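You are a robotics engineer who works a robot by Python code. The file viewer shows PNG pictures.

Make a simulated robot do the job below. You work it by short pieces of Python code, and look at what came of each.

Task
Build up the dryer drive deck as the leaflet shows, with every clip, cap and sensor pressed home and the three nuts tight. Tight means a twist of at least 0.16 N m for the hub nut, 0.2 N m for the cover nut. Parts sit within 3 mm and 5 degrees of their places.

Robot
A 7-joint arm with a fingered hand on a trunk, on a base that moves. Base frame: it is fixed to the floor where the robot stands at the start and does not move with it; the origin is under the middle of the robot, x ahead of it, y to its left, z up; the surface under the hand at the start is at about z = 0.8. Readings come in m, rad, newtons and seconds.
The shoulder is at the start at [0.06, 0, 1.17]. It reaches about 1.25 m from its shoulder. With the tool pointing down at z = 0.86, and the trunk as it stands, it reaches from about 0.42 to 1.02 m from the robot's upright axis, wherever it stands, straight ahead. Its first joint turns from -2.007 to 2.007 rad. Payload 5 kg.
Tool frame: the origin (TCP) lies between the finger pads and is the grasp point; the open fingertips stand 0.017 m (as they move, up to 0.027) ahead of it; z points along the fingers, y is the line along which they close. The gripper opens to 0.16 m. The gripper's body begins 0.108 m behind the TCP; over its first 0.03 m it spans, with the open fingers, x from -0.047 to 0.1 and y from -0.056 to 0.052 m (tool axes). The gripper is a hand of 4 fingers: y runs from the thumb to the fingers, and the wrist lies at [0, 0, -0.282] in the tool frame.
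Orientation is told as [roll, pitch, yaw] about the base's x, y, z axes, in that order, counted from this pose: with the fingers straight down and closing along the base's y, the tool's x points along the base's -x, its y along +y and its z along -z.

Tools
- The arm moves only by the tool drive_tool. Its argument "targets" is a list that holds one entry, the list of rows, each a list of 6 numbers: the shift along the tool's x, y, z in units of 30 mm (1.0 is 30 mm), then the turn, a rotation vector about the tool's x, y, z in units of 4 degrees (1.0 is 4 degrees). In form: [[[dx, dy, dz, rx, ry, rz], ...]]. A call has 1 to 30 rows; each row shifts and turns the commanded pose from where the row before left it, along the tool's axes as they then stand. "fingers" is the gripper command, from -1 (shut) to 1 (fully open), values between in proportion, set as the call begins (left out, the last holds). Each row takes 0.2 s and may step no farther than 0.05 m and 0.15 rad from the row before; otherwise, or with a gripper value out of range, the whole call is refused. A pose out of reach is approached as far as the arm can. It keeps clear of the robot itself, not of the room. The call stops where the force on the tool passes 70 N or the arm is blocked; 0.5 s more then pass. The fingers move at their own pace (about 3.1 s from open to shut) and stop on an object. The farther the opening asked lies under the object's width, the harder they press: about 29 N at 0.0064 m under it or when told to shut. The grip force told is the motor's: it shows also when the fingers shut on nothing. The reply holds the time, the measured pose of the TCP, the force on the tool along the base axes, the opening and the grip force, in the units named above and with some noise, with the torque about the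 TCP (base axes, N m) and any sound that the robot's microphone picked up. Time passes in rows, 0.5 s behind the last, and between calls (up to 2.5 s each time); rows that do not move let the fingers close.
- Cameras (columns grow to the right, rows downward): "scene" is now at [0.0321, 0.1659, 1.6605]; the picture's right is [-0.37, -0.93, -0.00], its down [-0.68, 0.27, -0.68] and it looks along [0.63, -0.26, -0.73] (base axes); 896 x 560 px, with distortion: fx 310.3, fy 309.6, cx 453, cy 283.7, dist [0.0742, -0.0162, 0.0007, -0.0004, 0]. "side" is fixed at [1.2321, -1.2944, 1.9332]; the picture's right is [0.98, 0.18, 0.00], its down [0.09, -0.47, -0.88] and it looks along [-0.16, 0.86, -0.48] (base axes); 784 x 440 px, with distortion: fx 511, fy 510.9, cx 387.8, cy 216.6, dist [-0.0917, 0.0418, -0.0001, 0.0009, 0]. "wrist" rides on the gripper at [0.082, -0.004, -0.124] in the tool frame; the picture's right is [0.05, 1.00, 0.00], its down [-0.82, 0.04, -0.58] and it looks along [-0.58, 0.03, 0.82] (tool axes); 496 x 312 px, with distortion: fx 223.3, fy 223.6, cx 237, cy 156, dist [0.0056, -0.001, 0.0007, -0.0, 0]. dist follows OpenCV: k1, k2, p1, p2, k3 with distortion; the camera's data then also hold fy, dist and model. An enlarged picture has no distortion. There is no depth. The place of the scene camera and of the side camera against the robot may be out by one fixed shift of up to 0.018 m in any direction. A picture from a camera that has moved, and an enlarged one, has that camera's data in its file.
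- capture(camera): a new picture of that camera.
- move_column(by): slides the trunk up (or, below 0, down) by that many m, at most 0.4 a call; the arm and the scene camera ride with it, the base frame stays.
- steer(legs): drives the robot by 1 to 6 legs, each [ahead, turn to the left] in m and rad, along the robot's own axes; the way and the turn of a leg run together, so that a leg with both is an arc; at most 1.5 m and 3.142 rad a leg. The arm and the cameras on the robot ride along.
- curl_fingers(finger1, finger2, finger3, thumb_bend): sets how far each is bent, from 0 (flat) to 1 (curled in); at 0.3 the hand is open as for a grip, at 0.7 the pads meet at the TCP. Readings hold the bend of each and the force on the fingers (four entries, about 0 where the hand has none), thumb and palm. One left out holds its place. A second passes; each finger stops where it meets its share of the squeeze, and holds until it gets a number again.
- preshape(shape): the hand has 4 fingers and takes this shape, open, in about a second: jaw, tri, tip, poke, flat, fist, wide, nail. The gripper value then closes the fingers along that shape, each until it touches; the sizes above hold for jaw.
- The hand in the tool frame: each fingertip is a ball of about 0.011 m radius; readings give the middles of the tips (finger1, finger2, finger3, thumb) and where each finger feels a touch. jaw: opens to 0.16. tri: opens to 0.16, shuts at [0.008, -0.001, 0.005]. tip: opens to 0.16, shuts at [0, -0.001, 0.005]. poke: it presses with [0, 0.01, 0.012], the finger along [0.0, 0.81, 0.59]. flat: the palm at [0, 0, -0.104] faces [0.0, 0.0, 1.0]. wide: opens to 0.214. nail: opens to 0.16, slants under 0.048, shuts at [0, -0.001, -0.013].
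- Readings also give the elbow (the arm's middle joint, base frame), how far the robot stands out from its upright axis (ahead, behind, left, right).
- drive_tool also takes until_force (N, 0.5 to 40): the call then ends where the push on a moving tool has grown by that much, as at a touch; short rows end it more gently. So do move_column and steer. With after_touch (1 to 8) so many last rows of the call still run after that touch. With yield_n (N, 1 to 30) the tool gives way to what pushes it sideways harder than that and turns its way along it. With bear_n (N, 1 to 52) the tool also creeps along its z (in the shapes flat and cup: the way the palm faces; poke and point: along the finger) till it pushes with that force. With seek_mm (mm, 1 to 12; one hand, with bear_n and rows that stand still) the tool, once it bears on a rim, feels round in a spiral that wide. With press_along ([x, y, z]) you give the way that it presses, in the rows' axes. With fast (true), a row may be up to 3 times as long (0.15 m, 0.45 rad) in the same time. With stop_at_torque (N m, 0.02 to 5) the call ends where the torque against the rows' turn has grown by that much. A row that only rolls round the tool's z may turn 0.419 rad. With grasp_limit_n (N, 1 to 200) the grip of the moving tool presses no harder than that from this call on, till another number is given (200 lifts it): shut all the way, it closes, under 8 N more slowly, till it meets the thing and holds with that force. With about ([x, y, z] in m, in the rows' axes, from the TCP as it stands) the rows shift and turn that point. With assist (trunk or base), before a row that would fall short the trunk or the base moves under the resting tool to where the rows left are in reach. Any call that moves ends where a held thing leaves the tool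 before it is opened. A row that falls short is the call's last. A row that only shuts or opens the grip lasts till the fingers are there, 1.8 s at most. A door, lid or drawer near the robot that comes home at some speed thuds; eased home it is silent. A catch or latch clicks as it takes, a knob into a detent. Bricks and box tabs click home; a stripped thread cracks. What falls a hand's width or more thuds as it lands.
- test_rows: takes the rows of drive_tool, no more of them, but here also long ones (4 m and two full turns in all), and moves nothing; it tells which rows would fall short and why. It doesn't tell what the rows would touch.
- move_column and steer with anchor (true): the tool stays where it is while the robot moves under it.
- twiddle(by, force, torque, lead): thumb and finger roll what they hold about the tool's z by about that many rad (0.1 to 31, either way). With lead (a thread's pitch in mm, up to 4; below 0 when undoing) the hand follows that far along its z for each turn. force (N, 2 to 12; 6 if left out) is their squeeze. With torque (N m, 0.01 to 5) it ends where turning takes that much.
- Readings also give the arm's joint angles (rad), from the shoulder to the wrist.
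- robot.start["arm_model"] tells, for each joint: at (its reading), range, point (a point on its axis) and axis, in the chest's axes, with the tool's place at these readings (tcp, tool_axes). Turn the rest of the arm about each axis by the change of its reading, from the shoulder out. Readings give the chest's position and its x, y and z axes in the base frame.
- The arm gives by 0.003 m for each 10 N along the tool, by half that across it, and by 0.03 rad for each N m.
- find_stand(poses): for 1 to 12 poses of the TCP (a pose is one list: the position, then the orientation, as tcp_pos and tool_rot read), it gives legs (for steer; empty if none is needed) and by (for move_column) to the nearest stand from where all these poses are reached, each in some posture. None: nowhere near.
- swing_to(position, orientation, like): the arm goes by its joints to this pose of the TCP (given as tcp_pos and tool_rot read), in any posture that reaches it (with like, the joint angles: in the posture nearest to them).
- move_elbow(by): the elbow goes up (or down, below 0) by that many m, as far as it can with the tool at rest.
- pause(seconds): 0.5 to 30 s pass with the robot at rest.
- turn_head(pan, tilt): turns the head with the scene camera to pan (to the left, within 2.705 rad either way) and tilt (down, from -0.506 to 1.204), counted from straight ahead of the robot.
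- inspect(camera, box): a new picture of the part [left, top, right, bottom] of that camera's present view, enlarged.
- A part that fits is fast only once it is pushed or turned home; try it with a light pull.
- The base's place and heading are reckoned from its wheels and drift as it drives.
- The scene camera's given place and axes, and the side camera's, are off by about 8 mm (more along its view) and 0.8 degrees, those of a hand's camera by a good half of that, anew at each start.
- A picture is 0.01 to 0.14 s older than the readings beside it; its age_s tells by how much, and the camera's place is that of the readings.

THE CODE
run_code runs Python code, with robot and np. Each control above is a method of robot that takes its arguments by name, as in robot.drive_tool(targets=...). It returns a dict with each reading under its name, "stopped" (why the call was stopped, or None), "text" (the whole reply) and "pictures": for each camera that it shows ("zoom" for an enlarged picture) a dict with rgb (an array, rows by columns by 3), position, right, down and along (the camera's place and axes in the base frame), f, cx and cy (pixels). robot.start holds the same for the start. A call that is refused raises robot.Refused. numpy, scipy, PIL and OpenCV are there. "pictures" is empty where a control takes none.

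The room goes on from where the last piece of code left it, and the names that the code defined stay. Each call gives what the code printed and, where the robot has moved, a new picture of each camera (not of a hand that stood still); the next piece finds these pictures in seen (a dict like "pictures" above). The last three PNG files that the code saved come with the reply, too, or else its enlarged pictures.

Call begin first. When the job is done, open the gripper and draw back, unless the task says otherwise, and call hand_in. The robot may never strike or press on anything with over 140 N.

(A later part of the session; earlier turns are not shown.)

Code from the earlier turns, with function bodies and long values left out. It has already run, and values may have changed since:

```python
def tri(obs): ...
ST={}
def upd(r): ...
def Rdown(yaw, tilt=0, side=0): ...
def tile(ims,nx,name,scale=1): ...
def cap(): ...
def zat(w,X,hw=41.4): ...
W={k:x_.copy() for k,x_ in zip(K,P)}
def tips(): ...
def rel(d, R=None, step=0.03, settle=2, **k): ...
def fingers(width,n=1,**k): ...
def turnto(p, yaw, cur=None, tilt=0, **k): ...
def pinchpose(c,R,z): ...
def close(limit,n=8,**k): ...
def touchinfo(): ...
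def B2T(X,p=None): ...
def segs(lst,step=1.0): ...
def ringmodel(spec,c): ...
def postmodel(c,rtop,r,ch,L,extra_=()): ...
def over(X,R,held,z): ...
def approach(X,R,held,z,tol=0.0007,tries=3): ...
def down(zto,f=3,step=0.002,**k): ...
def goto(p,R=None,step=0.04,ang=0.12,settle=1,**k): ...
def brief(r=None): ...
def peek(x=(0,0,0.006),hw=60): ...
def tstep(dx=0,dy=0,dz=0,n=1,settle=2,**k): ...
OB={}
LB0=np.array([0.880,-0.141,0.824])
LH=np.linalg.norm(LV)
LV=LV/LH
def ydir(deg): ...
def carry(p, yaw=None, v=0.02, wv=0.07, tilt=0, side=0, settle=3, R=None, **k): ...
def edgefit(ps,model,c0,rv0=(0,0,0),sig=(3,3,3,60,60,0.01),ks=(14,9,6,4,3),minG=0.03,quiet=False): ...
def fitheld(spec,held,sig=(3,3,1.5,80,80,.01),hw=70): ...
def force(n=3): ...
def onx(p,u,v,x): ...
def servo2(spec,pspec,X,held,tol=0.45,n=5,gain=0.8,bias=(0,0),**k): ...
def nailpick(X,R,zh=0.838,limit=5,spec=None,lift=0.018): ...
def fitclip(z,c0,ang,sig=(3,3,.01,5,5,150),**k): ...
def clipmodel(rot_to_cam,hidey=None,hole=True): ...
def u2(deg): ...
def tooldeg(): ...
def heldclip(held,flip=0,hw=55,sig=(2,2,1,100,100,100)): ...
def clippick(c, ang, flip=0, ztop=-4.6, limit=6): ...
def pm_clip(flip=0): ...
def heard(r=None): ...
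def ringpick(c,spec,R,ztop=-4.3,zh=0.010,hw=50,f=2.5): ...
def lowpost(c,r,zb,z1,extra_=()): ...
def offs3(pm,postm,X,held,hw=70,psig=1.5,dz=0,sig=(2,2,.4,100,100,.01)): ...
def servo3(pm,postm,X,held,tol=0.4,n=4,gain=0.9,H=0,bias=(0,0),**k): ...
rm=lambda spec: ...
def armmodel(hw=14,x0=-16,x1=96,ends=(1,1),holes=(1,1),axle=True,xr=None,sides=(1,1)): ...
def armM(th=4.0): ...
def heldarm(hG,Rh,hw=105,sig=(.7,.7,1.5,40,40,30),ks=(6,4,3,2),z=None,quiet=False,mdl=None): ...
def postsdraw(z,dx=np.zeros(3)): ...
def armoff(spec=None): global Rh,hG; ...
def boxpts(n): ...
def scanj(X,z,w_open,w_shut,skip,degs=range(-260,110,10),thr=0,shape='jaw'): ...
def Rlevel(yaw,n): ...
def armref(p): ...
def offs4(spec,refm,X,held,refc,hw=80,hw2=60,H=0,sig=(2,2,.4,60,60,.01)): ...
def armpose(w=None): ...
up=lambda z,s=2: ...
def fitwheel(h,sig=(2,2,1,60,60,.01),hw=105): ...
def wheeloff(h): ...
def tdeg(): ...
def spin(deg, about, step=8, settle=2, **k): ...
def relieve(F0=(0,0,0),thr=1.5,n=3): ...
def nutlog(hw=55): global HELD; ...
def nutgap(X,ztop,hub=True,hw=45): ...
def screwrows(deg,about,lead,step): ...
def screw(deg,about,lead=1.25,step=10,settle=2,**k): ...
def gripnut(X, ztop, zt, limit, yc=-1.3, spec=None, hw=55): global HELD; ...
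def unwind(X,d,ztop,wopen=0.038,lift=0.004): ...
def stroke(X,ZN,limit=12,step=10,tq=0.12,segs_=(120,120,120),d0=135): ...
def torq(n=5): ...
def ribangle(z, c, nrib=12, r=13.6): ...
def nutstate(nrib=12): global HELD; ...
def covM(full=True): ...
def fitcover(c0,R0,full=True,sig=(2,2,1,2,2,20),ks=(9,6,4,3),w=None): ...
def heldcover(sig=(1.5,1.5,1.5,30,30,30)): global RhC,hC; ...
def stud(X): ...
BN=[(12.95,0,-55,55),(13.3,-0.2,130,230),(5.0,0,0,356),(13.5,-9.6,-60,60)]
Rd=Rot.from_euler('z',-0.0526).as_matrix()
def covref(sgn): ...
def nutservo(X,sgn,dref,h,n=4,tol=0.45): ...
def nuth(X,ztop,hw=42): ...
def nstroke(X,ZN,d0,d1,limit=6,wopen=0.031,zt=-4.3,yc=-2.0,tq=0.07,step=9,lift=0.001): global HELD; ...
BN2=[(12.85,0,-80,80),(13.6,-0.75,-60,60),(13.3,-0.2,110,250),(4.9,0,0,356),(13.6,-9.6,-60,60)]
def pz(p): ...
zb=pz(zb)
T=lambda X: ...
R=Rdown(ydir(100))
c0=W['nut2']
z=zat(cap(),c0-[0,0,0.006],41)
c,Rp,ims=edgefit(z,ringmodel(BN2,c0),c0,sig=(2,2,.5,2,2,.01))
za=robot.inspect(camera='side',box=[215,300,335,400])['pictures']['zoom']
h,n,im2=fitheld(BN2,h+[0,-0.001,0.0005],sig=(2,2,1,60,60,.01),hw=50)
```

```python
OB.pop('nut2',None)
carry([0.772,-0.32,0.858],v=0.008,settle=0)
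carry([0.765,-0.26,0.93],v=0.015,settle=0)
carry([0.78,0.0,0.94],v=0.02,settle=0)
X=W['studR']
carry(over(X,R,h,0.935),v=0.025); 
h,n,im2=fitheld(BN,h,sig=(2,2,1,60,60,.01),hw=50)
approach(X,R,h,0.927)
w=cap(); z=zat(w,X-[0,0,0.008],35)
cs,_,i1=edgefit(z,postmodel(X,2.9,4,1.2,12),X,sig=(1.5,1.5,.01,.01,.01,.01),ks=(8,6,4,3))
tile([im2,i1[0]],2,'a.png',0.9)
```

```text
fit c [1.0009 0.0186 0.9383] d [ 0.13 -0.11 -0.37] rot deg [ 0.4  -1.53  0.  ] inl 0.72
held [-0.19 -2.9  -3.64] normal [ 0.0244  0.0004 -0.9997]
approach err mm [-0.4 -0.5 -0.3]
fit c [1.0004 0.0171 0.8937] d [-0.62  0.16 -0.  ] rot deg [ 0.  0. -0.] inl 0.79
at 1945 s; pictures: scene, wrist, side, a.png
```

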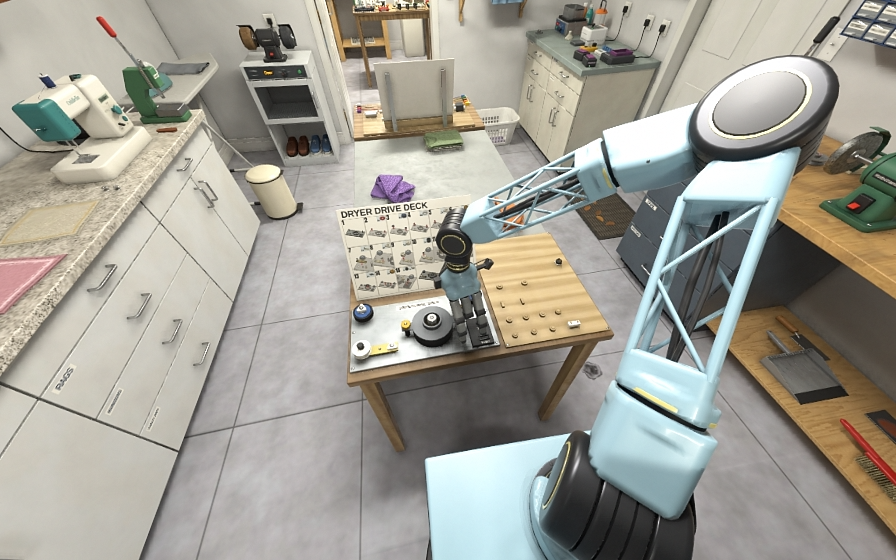

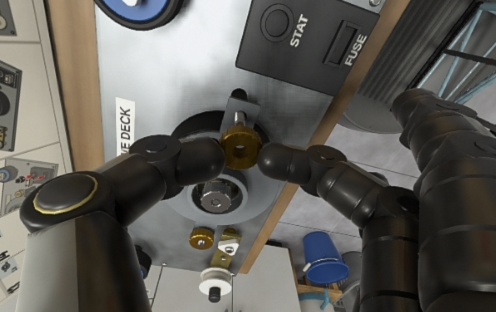

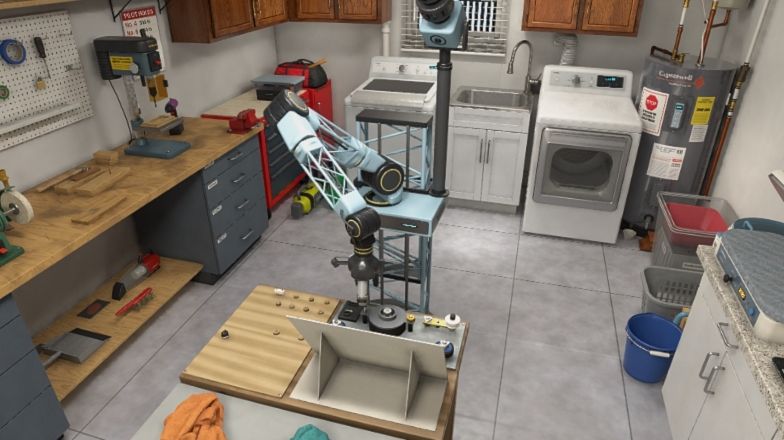

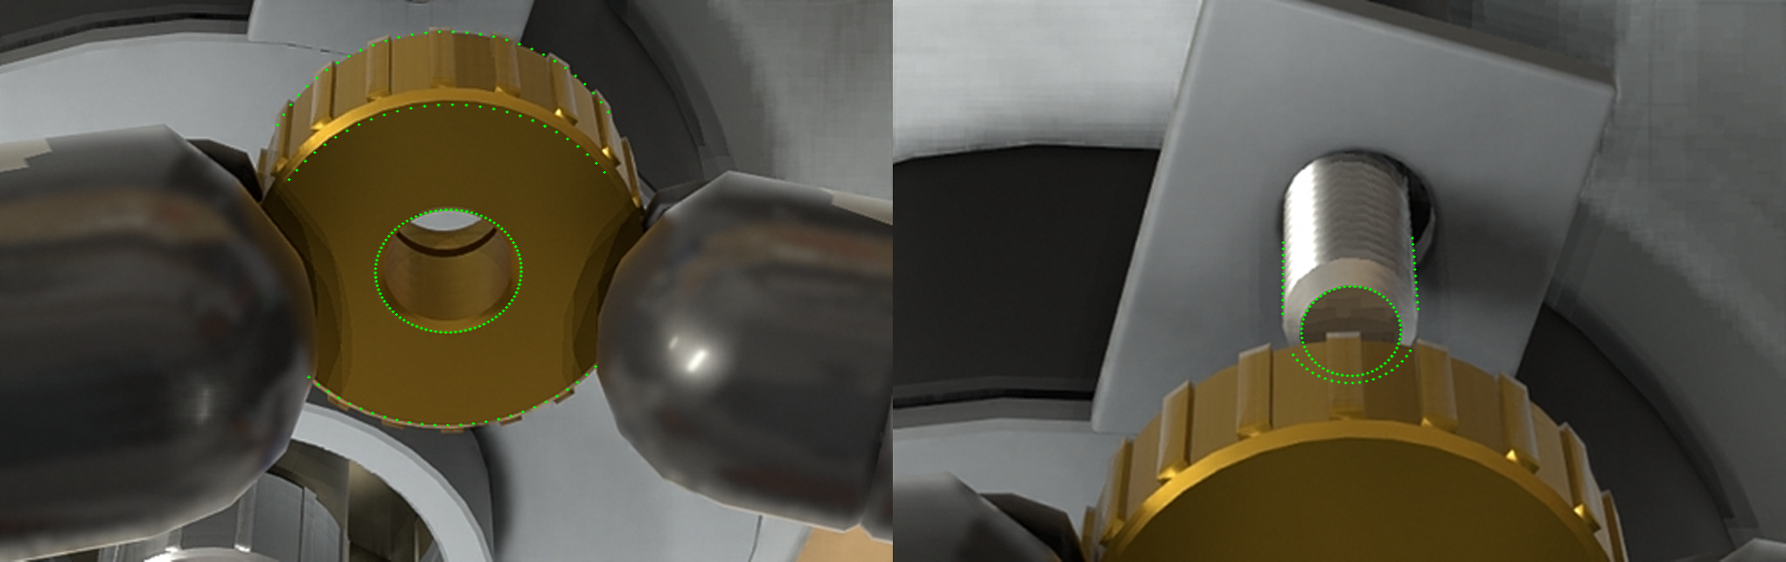

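```python
covref1=covref
def covref(sgn):
    if sgn>0: return covref1(1)
    P2,T2=segs([((-12,q*13,-16.2),(-3,q*13,-16.2)) for q in(-1,1)]+[((-13,-12,-16.2),(-13,12,-16.2))],0.6)
    return P2@Rd.T,T2@Rd.T
def nutservo(X,sgn,dref,h,n=4,tol=0.45):
    for i in range(n):
        dB,a,b=offs4(BN,covref(sgn),X,h,X+[-0.008,0,-0.016],hw=50,hw2=45,H=13); d=dB[:2]+dref[:2]*1e3
        if np.hypot(*d)<tol: break
        if i<n-1: rel([d[0]*0.8e-3,d[1]*0.8e-3,0],settle=3)
    print('left',np.round(d,2)); return a,b
z2=zat(w,X+[-0.008,0,-0.016],45)
cr,_,i2=edgefit(z2,covref(-1),X,sig=(1.5,1.5,.01,.01,.01,.01),ks=(8,6,4,3))
dref=cs-cr; print('stud - ref',dref*1e3)
goto([ST['p'][0],ST['p'][1],0.9075],step=0.004,settle=3)
a,b=nutservo(X,-1,dref,h)
tile([i2[0],b],2,'a.png',0.9)
```

```text
fit c [1.0007 0.0177 0.8937] d [-0.23  0.78 -0.  ] rot deg [-0. -0.  0.] inl 0.9
stud - ref [-0.3834 -0.613   0.    ]
  off base [-0.64  1.43 -3.24] part [-0.1 -3.  -3.7] up [-0.041 -0.002] ref [0.2 0.4] z 0.9063
  off base [-1.2   0.47 -3.51] part [-0.1 -3.  -3.6] up [-0.04  -0.002] ref [-0.4 -0.2] z 0.9064
  off base [ 0.67  1.4  -3.3 ] part [-0.1 -3.  -3.7] up [-0.039  0.002] ref [-0.3  1. ] z 0.9066
  off base [ 0.47  0.01 -4.25] part [-0.1 -3.  -3.7] up [-0.039 -0.002] ref [0.2 0.5] z 0.9072
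left [ 0.09 -0.6 ]
at 1949 s; pictures: scene, wrist, side, a.png
```

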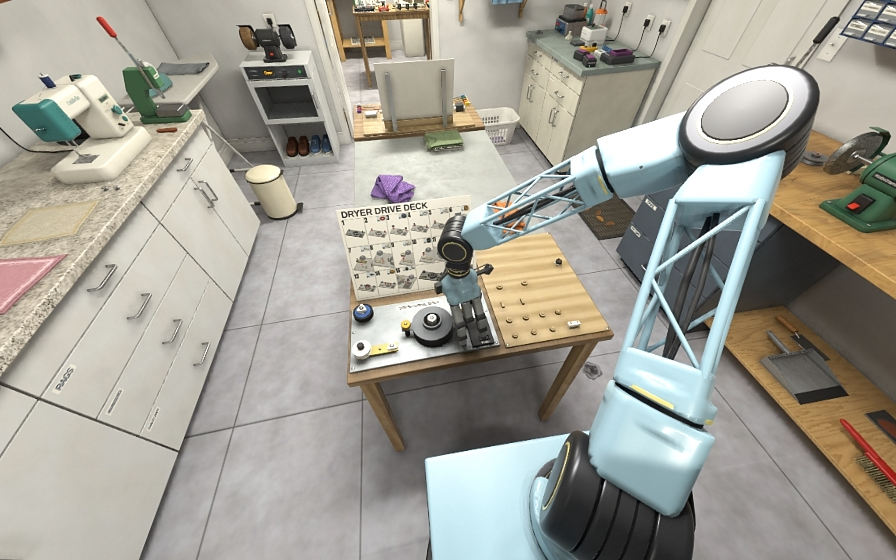

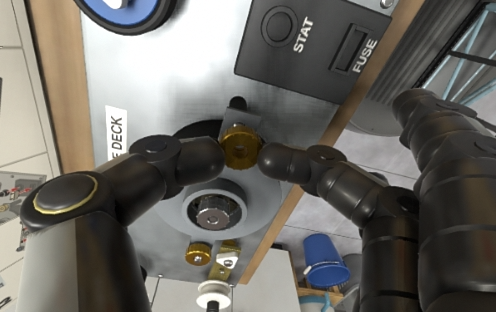

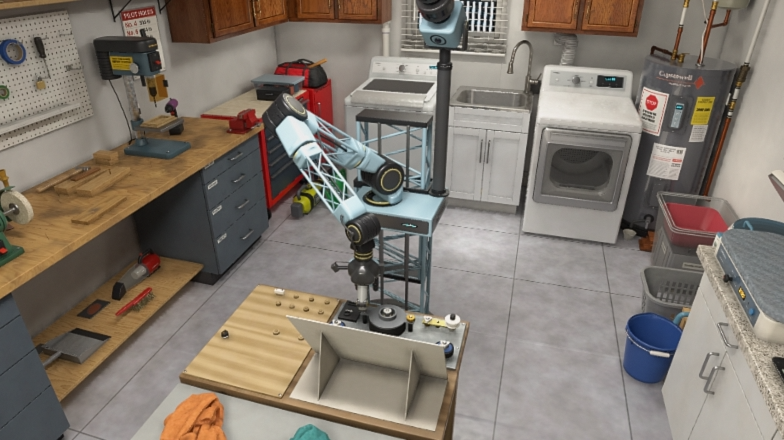

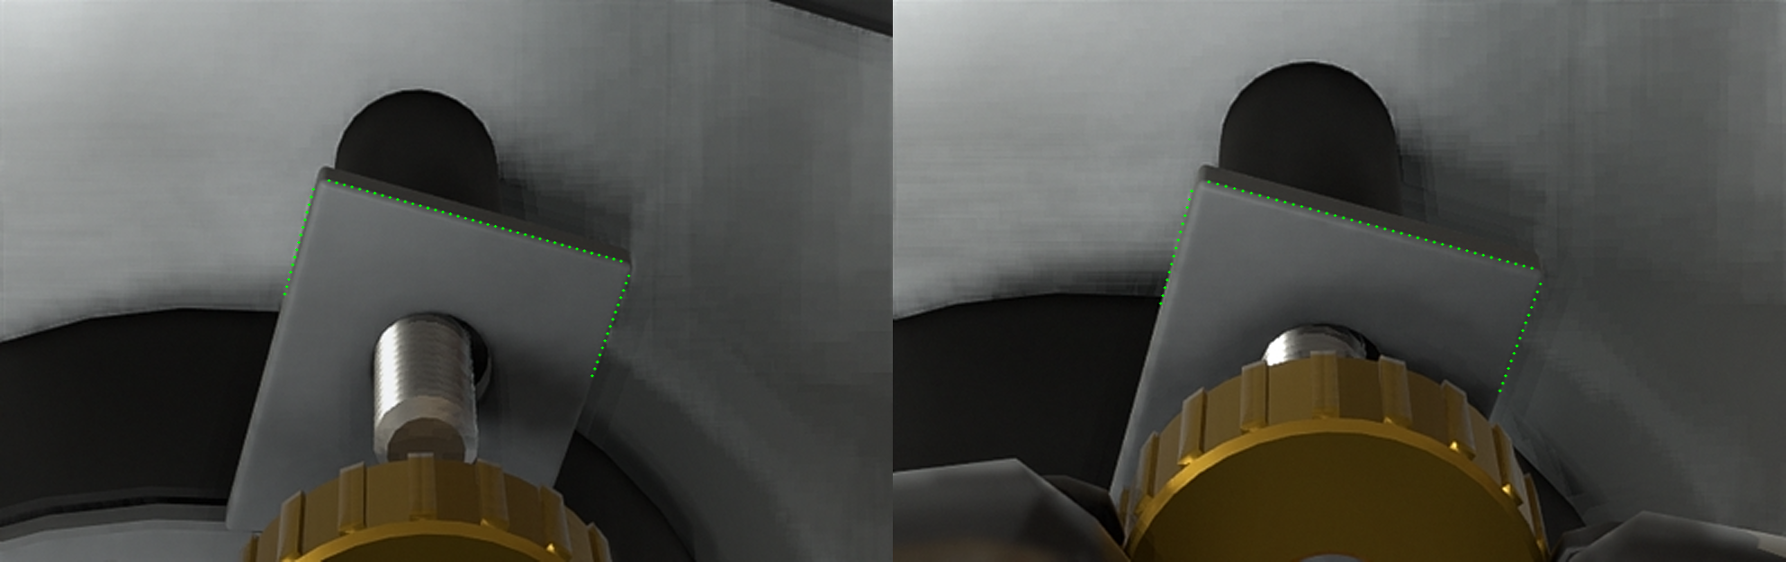

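```python
rel([0,-0.0004,0],settle=2)
F0=force(); print(F0)
r=down(0.888,f=2.5,step=0.001); print(force()-F0)
HELD=h.copy(); im=nutlog()
c,d,im1=nuth(X,ST['p'][2]+0.0035)
tile([im,im1],2,'a.png',0.9)
```

```text
[-0.6  0.2 -0.8]
t 1954.3 p [0.9997 0.0198 0.8918] rot [0.    0.008 0.176] F [ 0.6  0.6 -2.5] T [-0.01  0.05  0.  ] w 0.0151 g 5.5 stop stopped in row 16: the force on the tool changed by as much as was asked; the commanded po
[ 1.1 -1.2  0.2]
d 100.0 nut [1.     0.0168 0.8966] held [-1.  -3.1 -3. ] F [0.5, -1.0, -0.6] T [-0.04, 0.04, 0.02] g 6.3  []
nut [1.     0.0168 0.8969] stud over nut -2.40 mm rib 12.1 tilt [-0.   0.2] in tool [-1.  -3.  -3.2]
at 1955 s; pictures: scene, wrist, side, a.png
```

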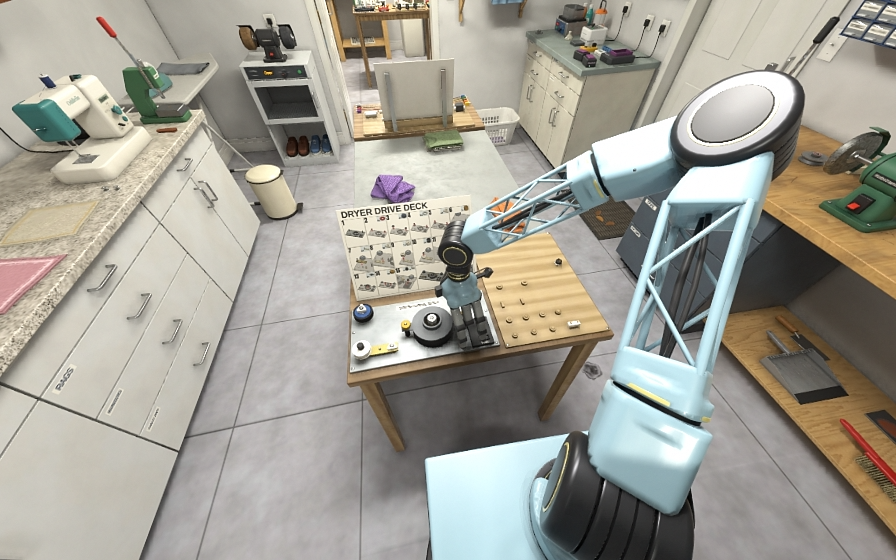

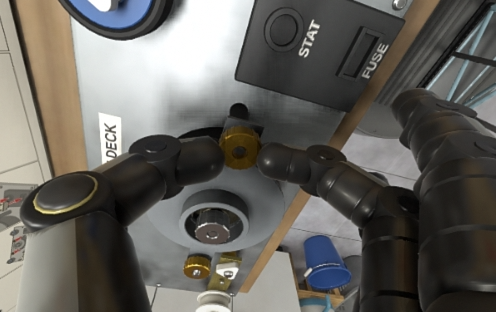

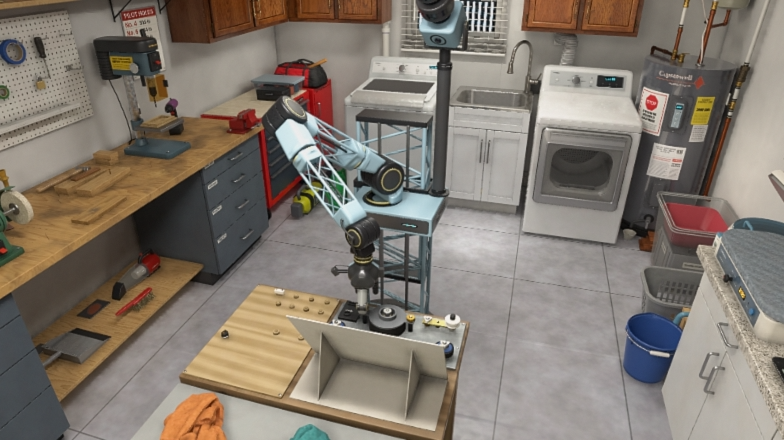

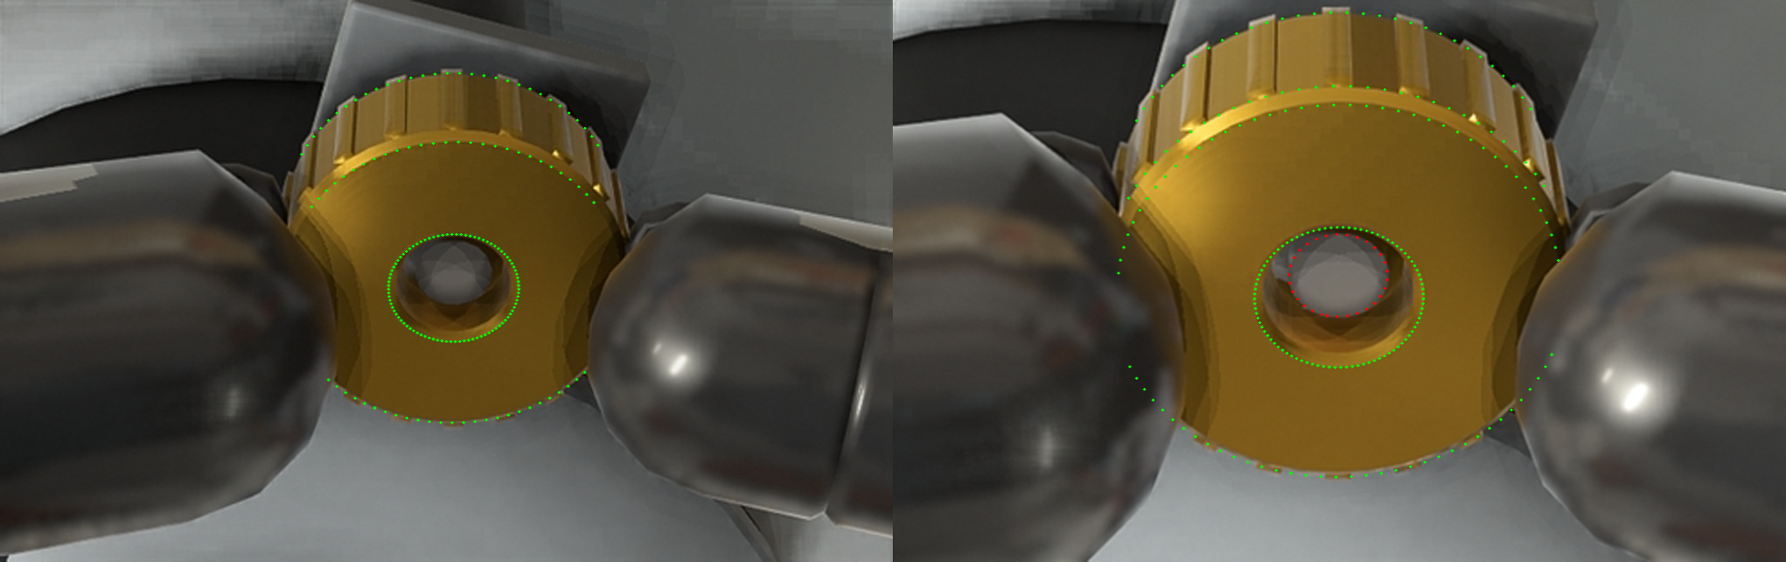

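```python
rel([0.0005,-0.0003,0],settle=2); r=down(ST['p'][2]-0.0015,f=2,step=0.0005)
im=nutlog()
r=screw(36,[HELD[0],HELD[1],0],step=5,stop_at_torque=0.08); im=nutlog(); tot=36
fingers(0.031,3); c,d,im1=nuth(X,0.896); ZN=0.8937-d*1e-3-0.0003
for k in range(4):
    zc,st,Tz,slip,im=nstroke(X,ZN,141,64); tot+=77
    fingers(0.031,3); c,d2,im1=nuth(X,ZN); ZN=0.8937-d2*1e-3-0.0006
    if st or Tz>0.05 or d2-d<0.05: break
    d=d2
tile([im,im1],2,'a.png',0.9); print(tot)
```

```text
t 1957.0 p [0.9994 0.0198 0.8922] rot [-0.001  0.008  0.175] F [-0.7  0.1  0.6] T [-0.02  0.   -0.02] w 0.0155 g 5.3 stop stopped in row 3: the force on the tool changed by as much as was asked; the commanded pos
d 100.0 nut [1.001  0.017  0.8945] held [-1.2 -3.  -2.8] F [-0.7, 0.1, 0.6] T [-0.02, 0.0, -0.02] g 5.3 stopped in row 3: the force on the tool changed by as much as was aske []
d 64.2 nut [1.0007 0.0162 0.895 ] held [-1.3 -3.  -2.6] F [-1.4, 1.6, -0.4] T [0.02, 0.01, -0.01] g 6.1  []
nut [1.0002 0.0168 0.8946] stud over nut -2.05 mm rib 12.4 tilt [0.1 0. ] in tool [-0.3 -2.7 -2.7]
z 0.8952 held [-0.1 -2.5 -4.1] turn 77 slip 2.3 Tz 0.003 F [ 0.9 -0.   0.6] g 6.2  []
nut [1.0005 0.017  0.8948] stud over nut -1.75 mm rib 9.8 tilt [0.1 0.1] in tool [ 0.4 -2.2 -4.2]
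z 0.8952 held [ 0.4 -1.5 -3.4] turn 77 slip 1.3 Tz 0.027 F [0.7 3.4 0.7] g 5.8  []
nut [1.001  0.0164 0.8943] stud over nut -1.35 mm rib 7.5 tilt [ 0.3 -0.1] in tool [ 0.4  0.1 -3.4]
z 0.8940 held [ 0.5 -2.1 -4.4] turn 77 slip -1.4 Tz -0.003 F [0.9 2.6 1.2] g 5.8  []
nut [1.001  0.0168 0.8937] stud over nut -1.00 mm rib 2.5 tilt [ 0.2 -0.3] in tool [ 0.1 -1.1 -3.7]
z 0.8946 held [-0.1 -2.  -3.7] turn 77 slip 6.3 Tz -0.017 F [ 1.2 -0.1  0.4] g 6.1  []
nut [1.0009 0.0169 0.8935] stud over nut -0.85 mm rib 2.1 tilt [ 0.2 -0.1] in tool [-0.2 -1.6 -3.4]
344
at 2014 s; pictures: scene, wrist, side, a.png
```

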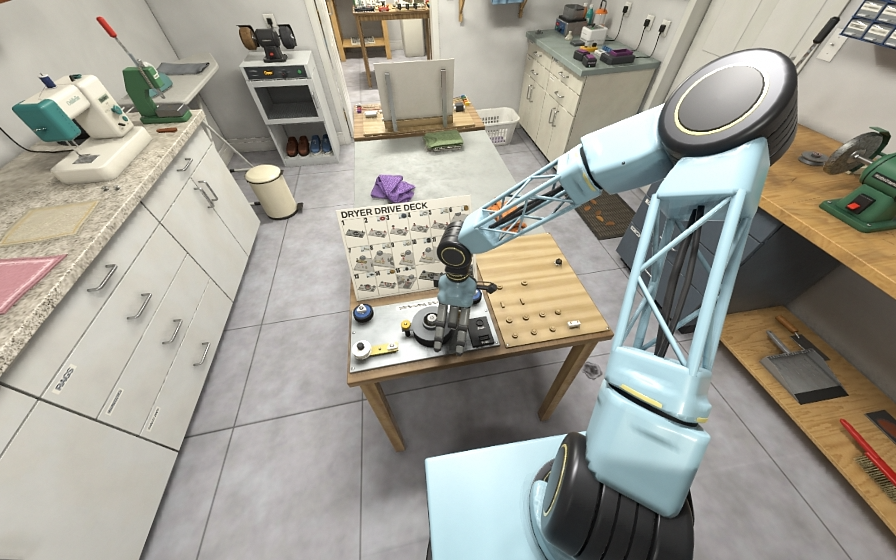

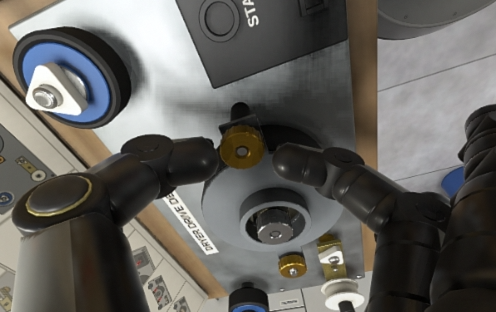

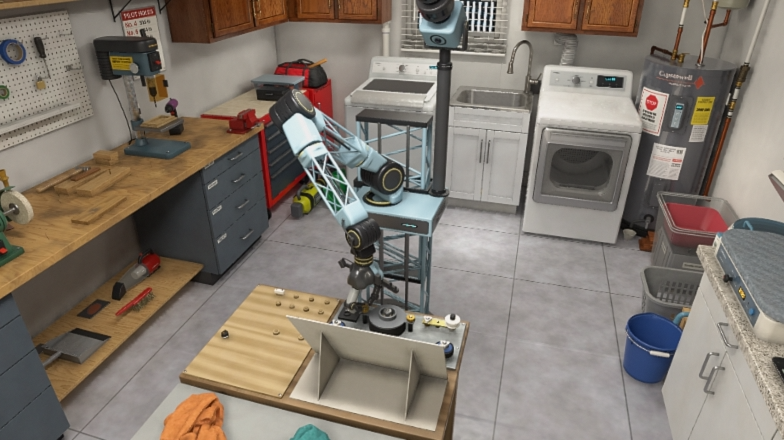

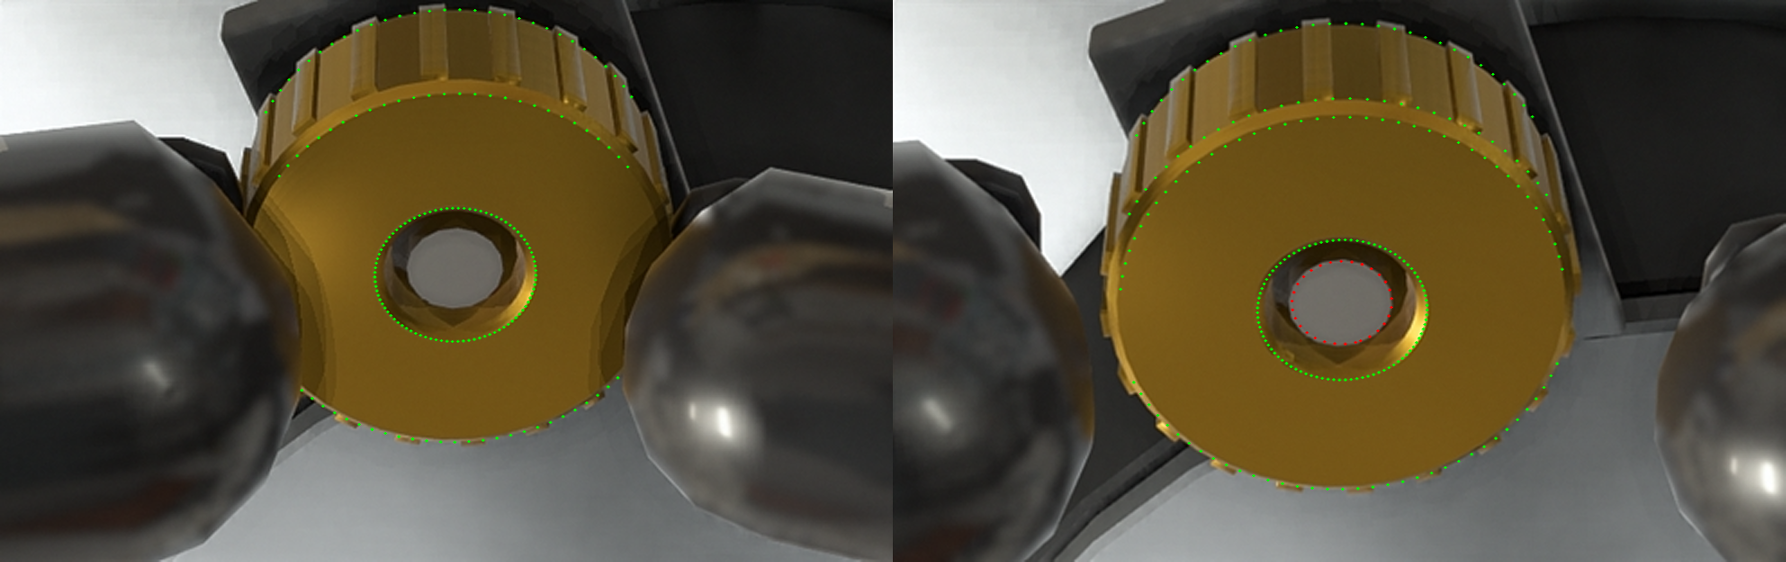

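```python
def rundown(n,d0,d1):
    global ZN,tot,d,im,im1
    for k in range(n):
        zc,st,Tz,slip,im=nstroke(X,ZN,d0,d1); tot+=d0-d1
        fingers(0.031,3); c,d2,im1=nuth(X,ZN); ZN=0.8937-d2*1e-3-0.0007
        stall=d2-d<0.04; d=d2
        if st or Tz>0.055 or stall: break
    tile([im,im1],2,'a.png',0.7); print(tot)
d=d2; rundown(8,141,64)
```

```text
z 0.8936 held [ 0.3 -1.6 -4.1] turn 77 slip 0.7 Tz -0.007 F [0.7 0.2 0.5] g 6.4  []
nut [1.0014 0.0172 0.894 ] stud over nut -0.60 mm rib 13.8 tilt [0.1 0.1] in tool [-0.1 -1.2 -3.9]
z 0.8936 held [-0.4 -1.7 -3.8] turn 77 slip -1.1 Tz -0.003 F [1.  0.7 0.2] g 5.8  []
nut [1.0005 0.0167 0.8943] stud over nut -0.35 mm rib 7.7 tilt [-0.1 -0.1] in tool [-0.8 -1.9 -3.8]
z 0.8937 held [-0.2 -2.1 -4.3] turn 77 slip -3.0 Tz -0.003 F [1.1 0.1 0.3] g 5.5  []
nut [1.0005 0.0174 0.8936] stud over nut -0.10 mm rib 1.2 tilt [-0.1 -0.2] in tool [ 0.4 -2.8 -3.7]
z 0.8936 held [ 0.2 -2.1 -4. ] turn 77 slip 2.0 Tz 0.023 F [1.1 0.2 0.2] g 5.6  []
nut [0.9999 0.0161 0.8933] stud over nut 0.15 mm rib 14.0 tilt [-0.1 -0.1] in tool [-0.2 -2.1 -3.5]
z 0.8927 held [-0.1 -2.1 -4.4] turn 77 slip 3.4 Tz 0.020 F [-1.7  3.8  0.4] g 5.5  []
nut [1.0006 0.0169 0.893 ] stud over nut 0.40 mm rib 12.2 tilt [-0.2  0.1] in tool [ 0.3 -1.7 -4.1]
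z 0.8926 held [ 0.  -2.4 -3.6] turn 77 slip -0.2 Tz -0.010 F [0.5 2.4 0.5] g 5.8  []
nut [0.9997 0.0159 0.893 ] stud over nut 0.55 mm rib 7.3 tilt [-0.2 -0.1] in tool [ 0.6 -1.8 -3.5]
z 0.8926 held [ 0.6 -2.2 -4.6] turn 77 slip -4.1 Tz -0.007 F [1.5 0.5 0.3] g 6.1  []
nut [1.0002 0.0167 0.8927] stud over nut 0.85 mm rib 17.6 tilt [-0.1  0.1] in tool [ 0.8 -2.  -4.6]
z 0.8922 held [ 0.6 -1.7 -4.1] turn 77 slip 6.0 Tz -0.010 F [0.2 2.8 0.1] g 5.8  []
nut [1.0005 0.0166 0.8926] stud over nut 1.20 mm rib 16.8 tilt [-0.1  0.1] in tool [ 1.  -1.3 -3.6]
960
at 2116 s; pictures: scene, wrist, side, a.png
```

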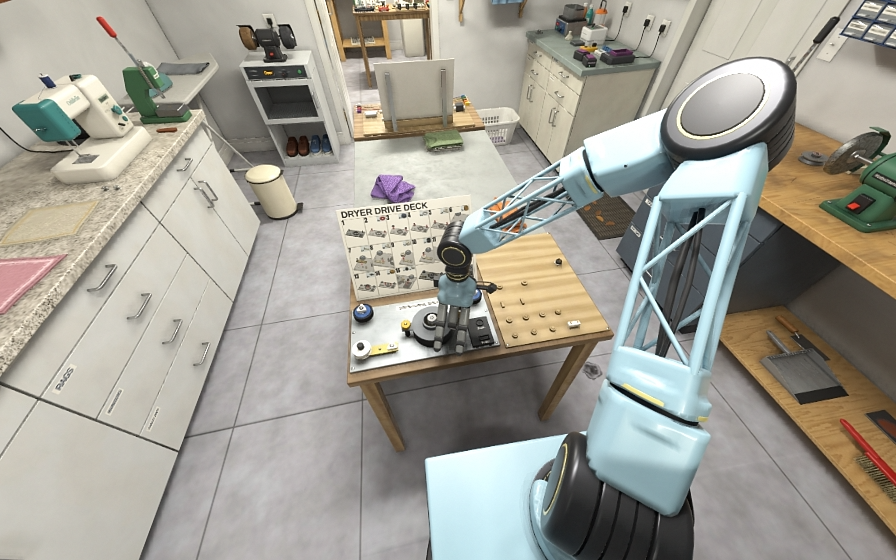

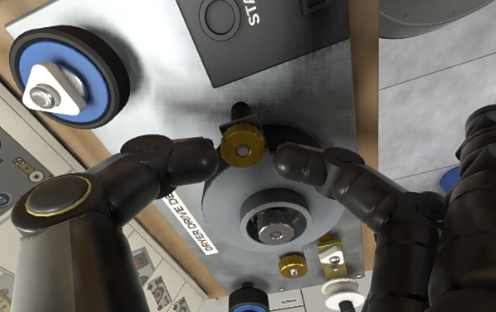

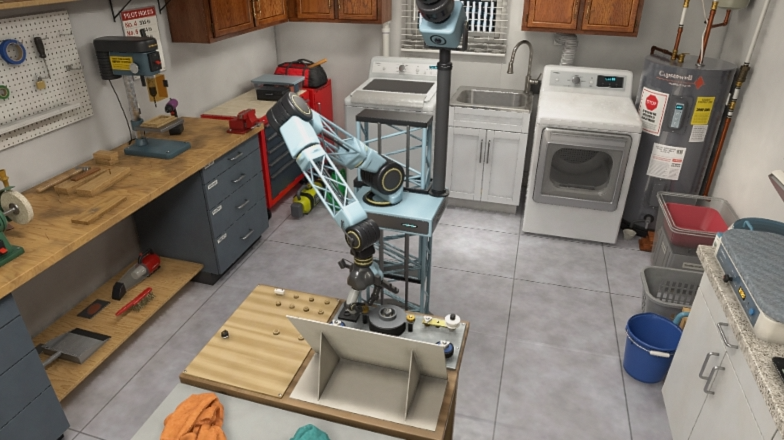

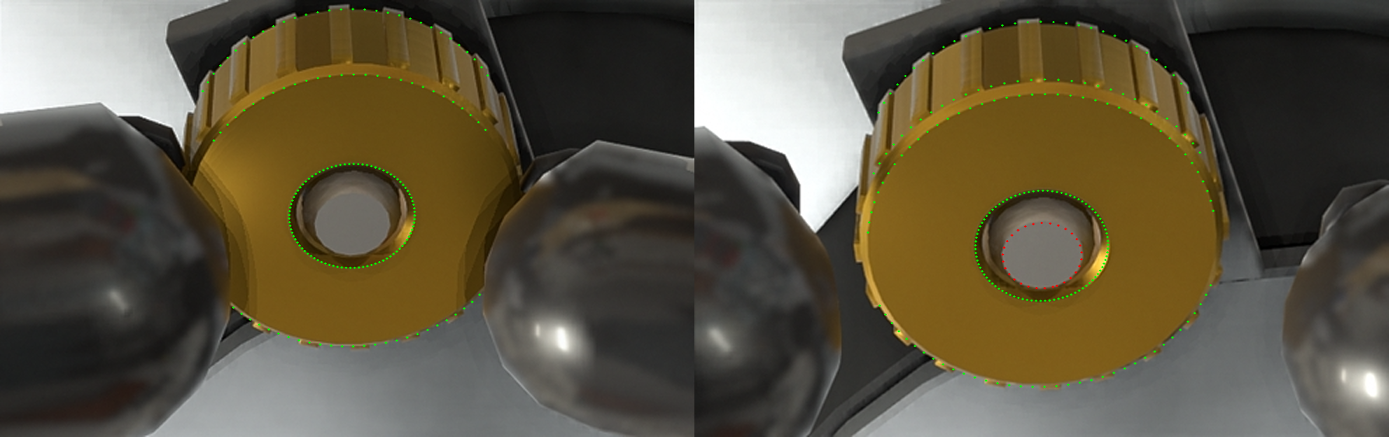

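```python
rundown(11,139,65)
```

```text
z 0.8922 held [ 0.3 -2.3 -4.2] turn 74 slip 0.1 Tz -0.007 F [-0.9  0.6  0.1] g 5.5  []
nut [1.0008 0.0167 0.892 ] stud over nut 1.45 mm rib 14.0 tilt [-0.1  0.2] in tool [ 0.5 -2.8 -4. ]
z 0.8914 held [-0.2 -2.8 -4. ] turn 74 slip -4.8 Tz 0.020 F [-2.4  4.   1.5] g 5.7  []
nut [1.0001 0.0169 0.8917] stud over nut 1.75 mm rib 7.4 tilt [-0.1  0.1] in tool [-0.4 -2.6 -3.9]
z 0.8913 held [ 0.6 -1.5 -4.4] turn 74 slip 7.7 Tz -0.030 F [ 0.2 -0.7  0.3] g 5.8  []
nut [1.0001 0.0173 0.8911] stud over nut 1.95 mm rib 14.1 tilt [0.  0.1] in tool [ 0.5 -1.8 -4.2]
z 0.8917 held [-0.5 -2.6 -3.9] turn 74 slip 0.4 Tz 0.020 F [1.  2.5 0.6] g 5.9  []
nut [1.0005 0.0162 0.8907] stud over nut 2.30 mm rib 13.2 tilt [ 0.3 -0.1] in tool [-0.2 -2.2 -5.1]
z 0.8906 held [ 0.1 -2.2 -4.1] turn 74 slip 2.5 Tz -0.007 F [ 1.1 -0.2  0.4] g 5.7  []
nut [1.0013 0.0169 0.8905] stud over nut 2.60 mm rib 14.9 tilt [ 0.1 -0. ] in tool [-0.9 -2.1 -3. ]
z 0.8903 held [-0.5 -2.1 -4.6] turn 74 slip -4.0 Tz -0.030 F [-1.  -0.2  0.6] g 5.8  []
nut [1.0009 0.0162 0.8897] stud over nut 2.75 mm rib 8.3 tilt [ 0.1 -0.1] in tool [ 0.1 -2.5 -4.6]
z 0.8901 held [ 0.5 -2.6 -4.2] turn 74 slip -2.4 Tz -0.003 F [-1.   0.4  0.2] g 6.2  []
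nut [1.0019 0.0175 0.89  ] stud over nut 2.95 mm rib 4.5 tilt [ 0.1 -0.1] in tool [ 1.1 -2.2 -3.8]
z 0.8897 held [-0.  -2.3 -4.4] turn 74 slip -3.6 Tz -0.007 F [ 1.  -0.1  0.4] g 6.0  []
nut [1.0013 0.0163 0.8899] stud over nut 3.20 mm rib 15.5 tilt [ 0.1 -0.1] in tool [-0.5 -2.7 -4. ]
z 0.8896 held [ 0.5 -1.7 -4. ] turn 74 slip -3.9 Tz 0.050 F [-1.3  3.7  0.9] g 6.1  []
nut [1.0006 0.0162 0.89  ] stud over nut 3.30 mm rib 8.7 tilt [0.1 0.1] in tool [-0.1 -1.5 -3.5]
z 0.8891 held [ 0.3 -2.5 -4.7] turn 74 slip -3.4 Tz 0.040 F [0.  0.4 1.6] g 5.9  []
nut [1.0012 0.0169 0.8894] stud over nut 3.35 mm rib 3.7 tilt [ 0.1 -0. ] in tool [-0.6 -2.1 -3.8]
z 0.8897 held [-0.2 -2.  -4.1] turn 74 slip 5.4 Tz -0.010 F [-2.2  1.5  0.3] g 6.1  []
nut [1.0015 0.0163 0.8902] stud over nut 3.40 mm rib 5.5 tilt [ 0. -0.] in tool [-0.5 -2.5 -3.9]
1774
at 2259 s; pictures: scene, wrist, side, a.png
```

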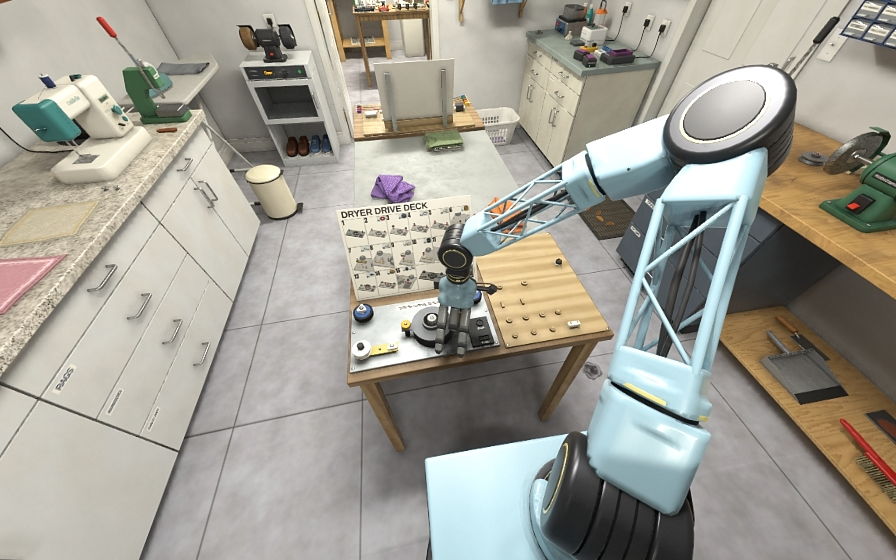

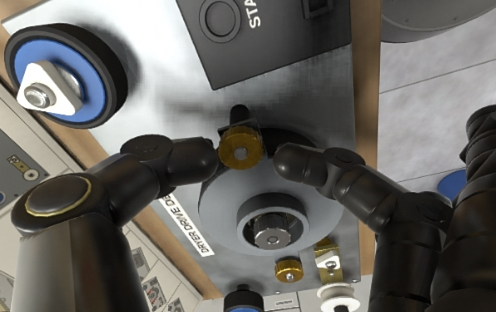

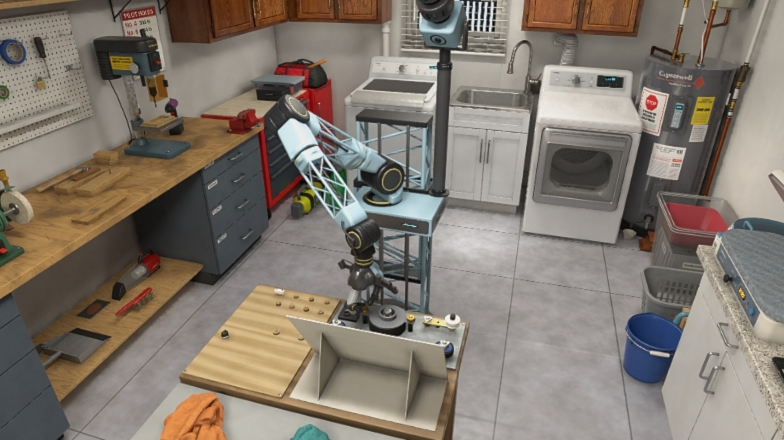

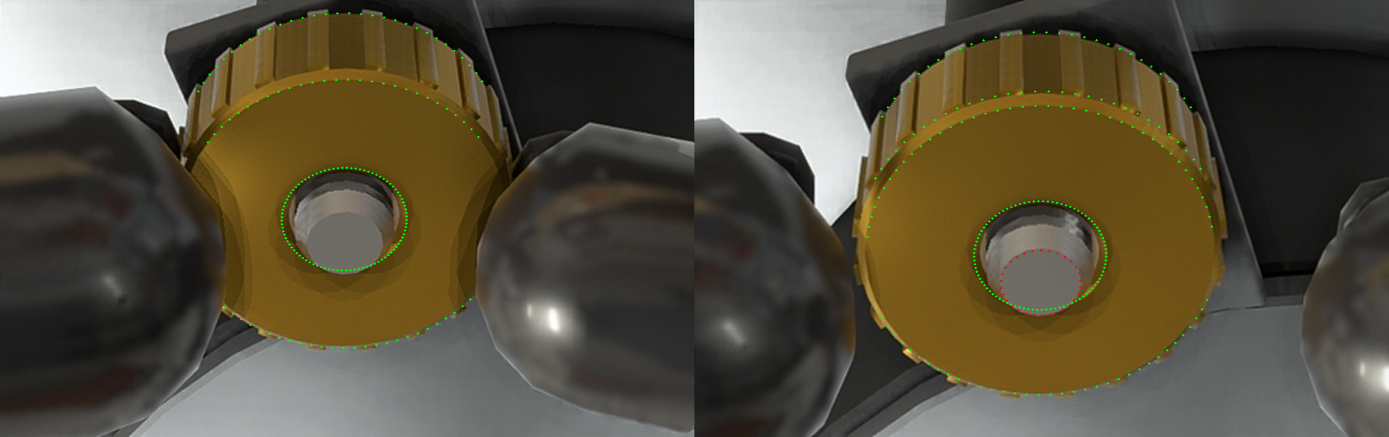

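```python
OB['nutR']=('c',W['studR'][:2],0.014,0.894)
fingers(0.036,2); goto(ST['p']+[0,0,0.055],step=0.008,settle=0)
upd(robot.preshape(shape='tip')); fingers(0.038,8)
T0,F0=torq(8); print('free',T0,F0)
def tipgrip(X,ZN,d0,limit,zt=-0.5,yc=-1.2,wopen=0.038):
    global HELD
    R=Rdown(ydir(d0)); hh=np.array([0,yc*1e-3,zt*1e-3])
    turnto(over(X,R,hh,max(ST['p'][2],ZN+0.001)),ydir(d0))
    if ST['p'][2]>ZN+0.03: goto(over(X,R,hh,ZN+0.028),R,step=0.008,settle=2)
    goto(over(X,R,hh,ZN+zt*1e-3+0.0005),R,step=0.003,settle=3,until_force=3)
    if ST['r']['stopped']: brief(); touchinfo(); raise Exception('touch')
    for i in range(4):
        c0=np.array([X[0],X[1],ZN]); z=peek(B2T(c0),45)
        c,Rp,ims=edgefit(z,ringmodel(BN2,c0),c0,sig=(1.5,1.5,.8,5,5,.01),ks=(20,14,9,6,4,3),quiet=True); HELD=B2T(c,z); e=(HELD-hh)*1e3
        if abs(e[0])<0.6 and abs(e[1])<0.8 and abs(e[2])<0.7: break
        if i<3: tstep(*(e*0.8),settle=2)
    print('before close',np.round(HELD*1e3,1),'rib',round(ribangle(z,c,20),1),'d',round(tdeg(),1))
    close(limit,8); relieve(thr=2.0,n=3); return ims[0]
def tstate():
    T,F=torq(5); z=peek(HELD,45); c0=z['tcp']+z['Rt']@HELD
    c,Rp,ims=edgefit(z,ringmodel(BN,c0),c0,sig=(1.5,1.5,.8,5,5,.01),ks=(14,9,6,4,3),quiet=True)
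    Tn=T[2]+np.cross(ST['p']-c,F)[2]
    print('d %.1f rib %.1f Tz %.3f (about nut %.3f)'%(tdeg(),ribangle(z,c,20),T[2],Tn),'F',np.round(F,1),'g',ST['r']['grasp_force'],'held',np.round(B2T(c,z)*1e3,1),heard()); return Tn,ims[0]
ZN=0.8898
im=tipgrip(X,ZN,106,26); Tn,im1=tstate(); tips(); touchinfo()
tile([im,im1],2,'a.png',0.7)
```

```text
free [-0.0013  0.005   0.0088] [-0.0625 -0.075  -0.05  ]
before close [-0.4 -1.2 -1. ] rib 4.9 d 106.1
d 106.4 rib 3.4 Tz 0.080 (about nut 0.081) F [-0.2 -0.7  0.3] g 26.4 held [-0.6 -1.1 -1.3] []
tip w 0.0232 bend [0.27, 0.66, 0.26, 0.64] tips [[0.0299, 0.0941, 0.0037], [-0.0003, 0.0187, 0.0047], [-0.0305, 0.0952, 0.0049], [-0.0003, -0.0236, 0.003]] ff [0.0, 22.8, 0.1, 0.0, 23.3, 0.0]
['touch: [-, [-0.001, 0.0123, 0.0051], -, [0.0013, -0.0158, 0.0027]]']
at 2282 s; pictures: scene, wrist, side, a.png
```

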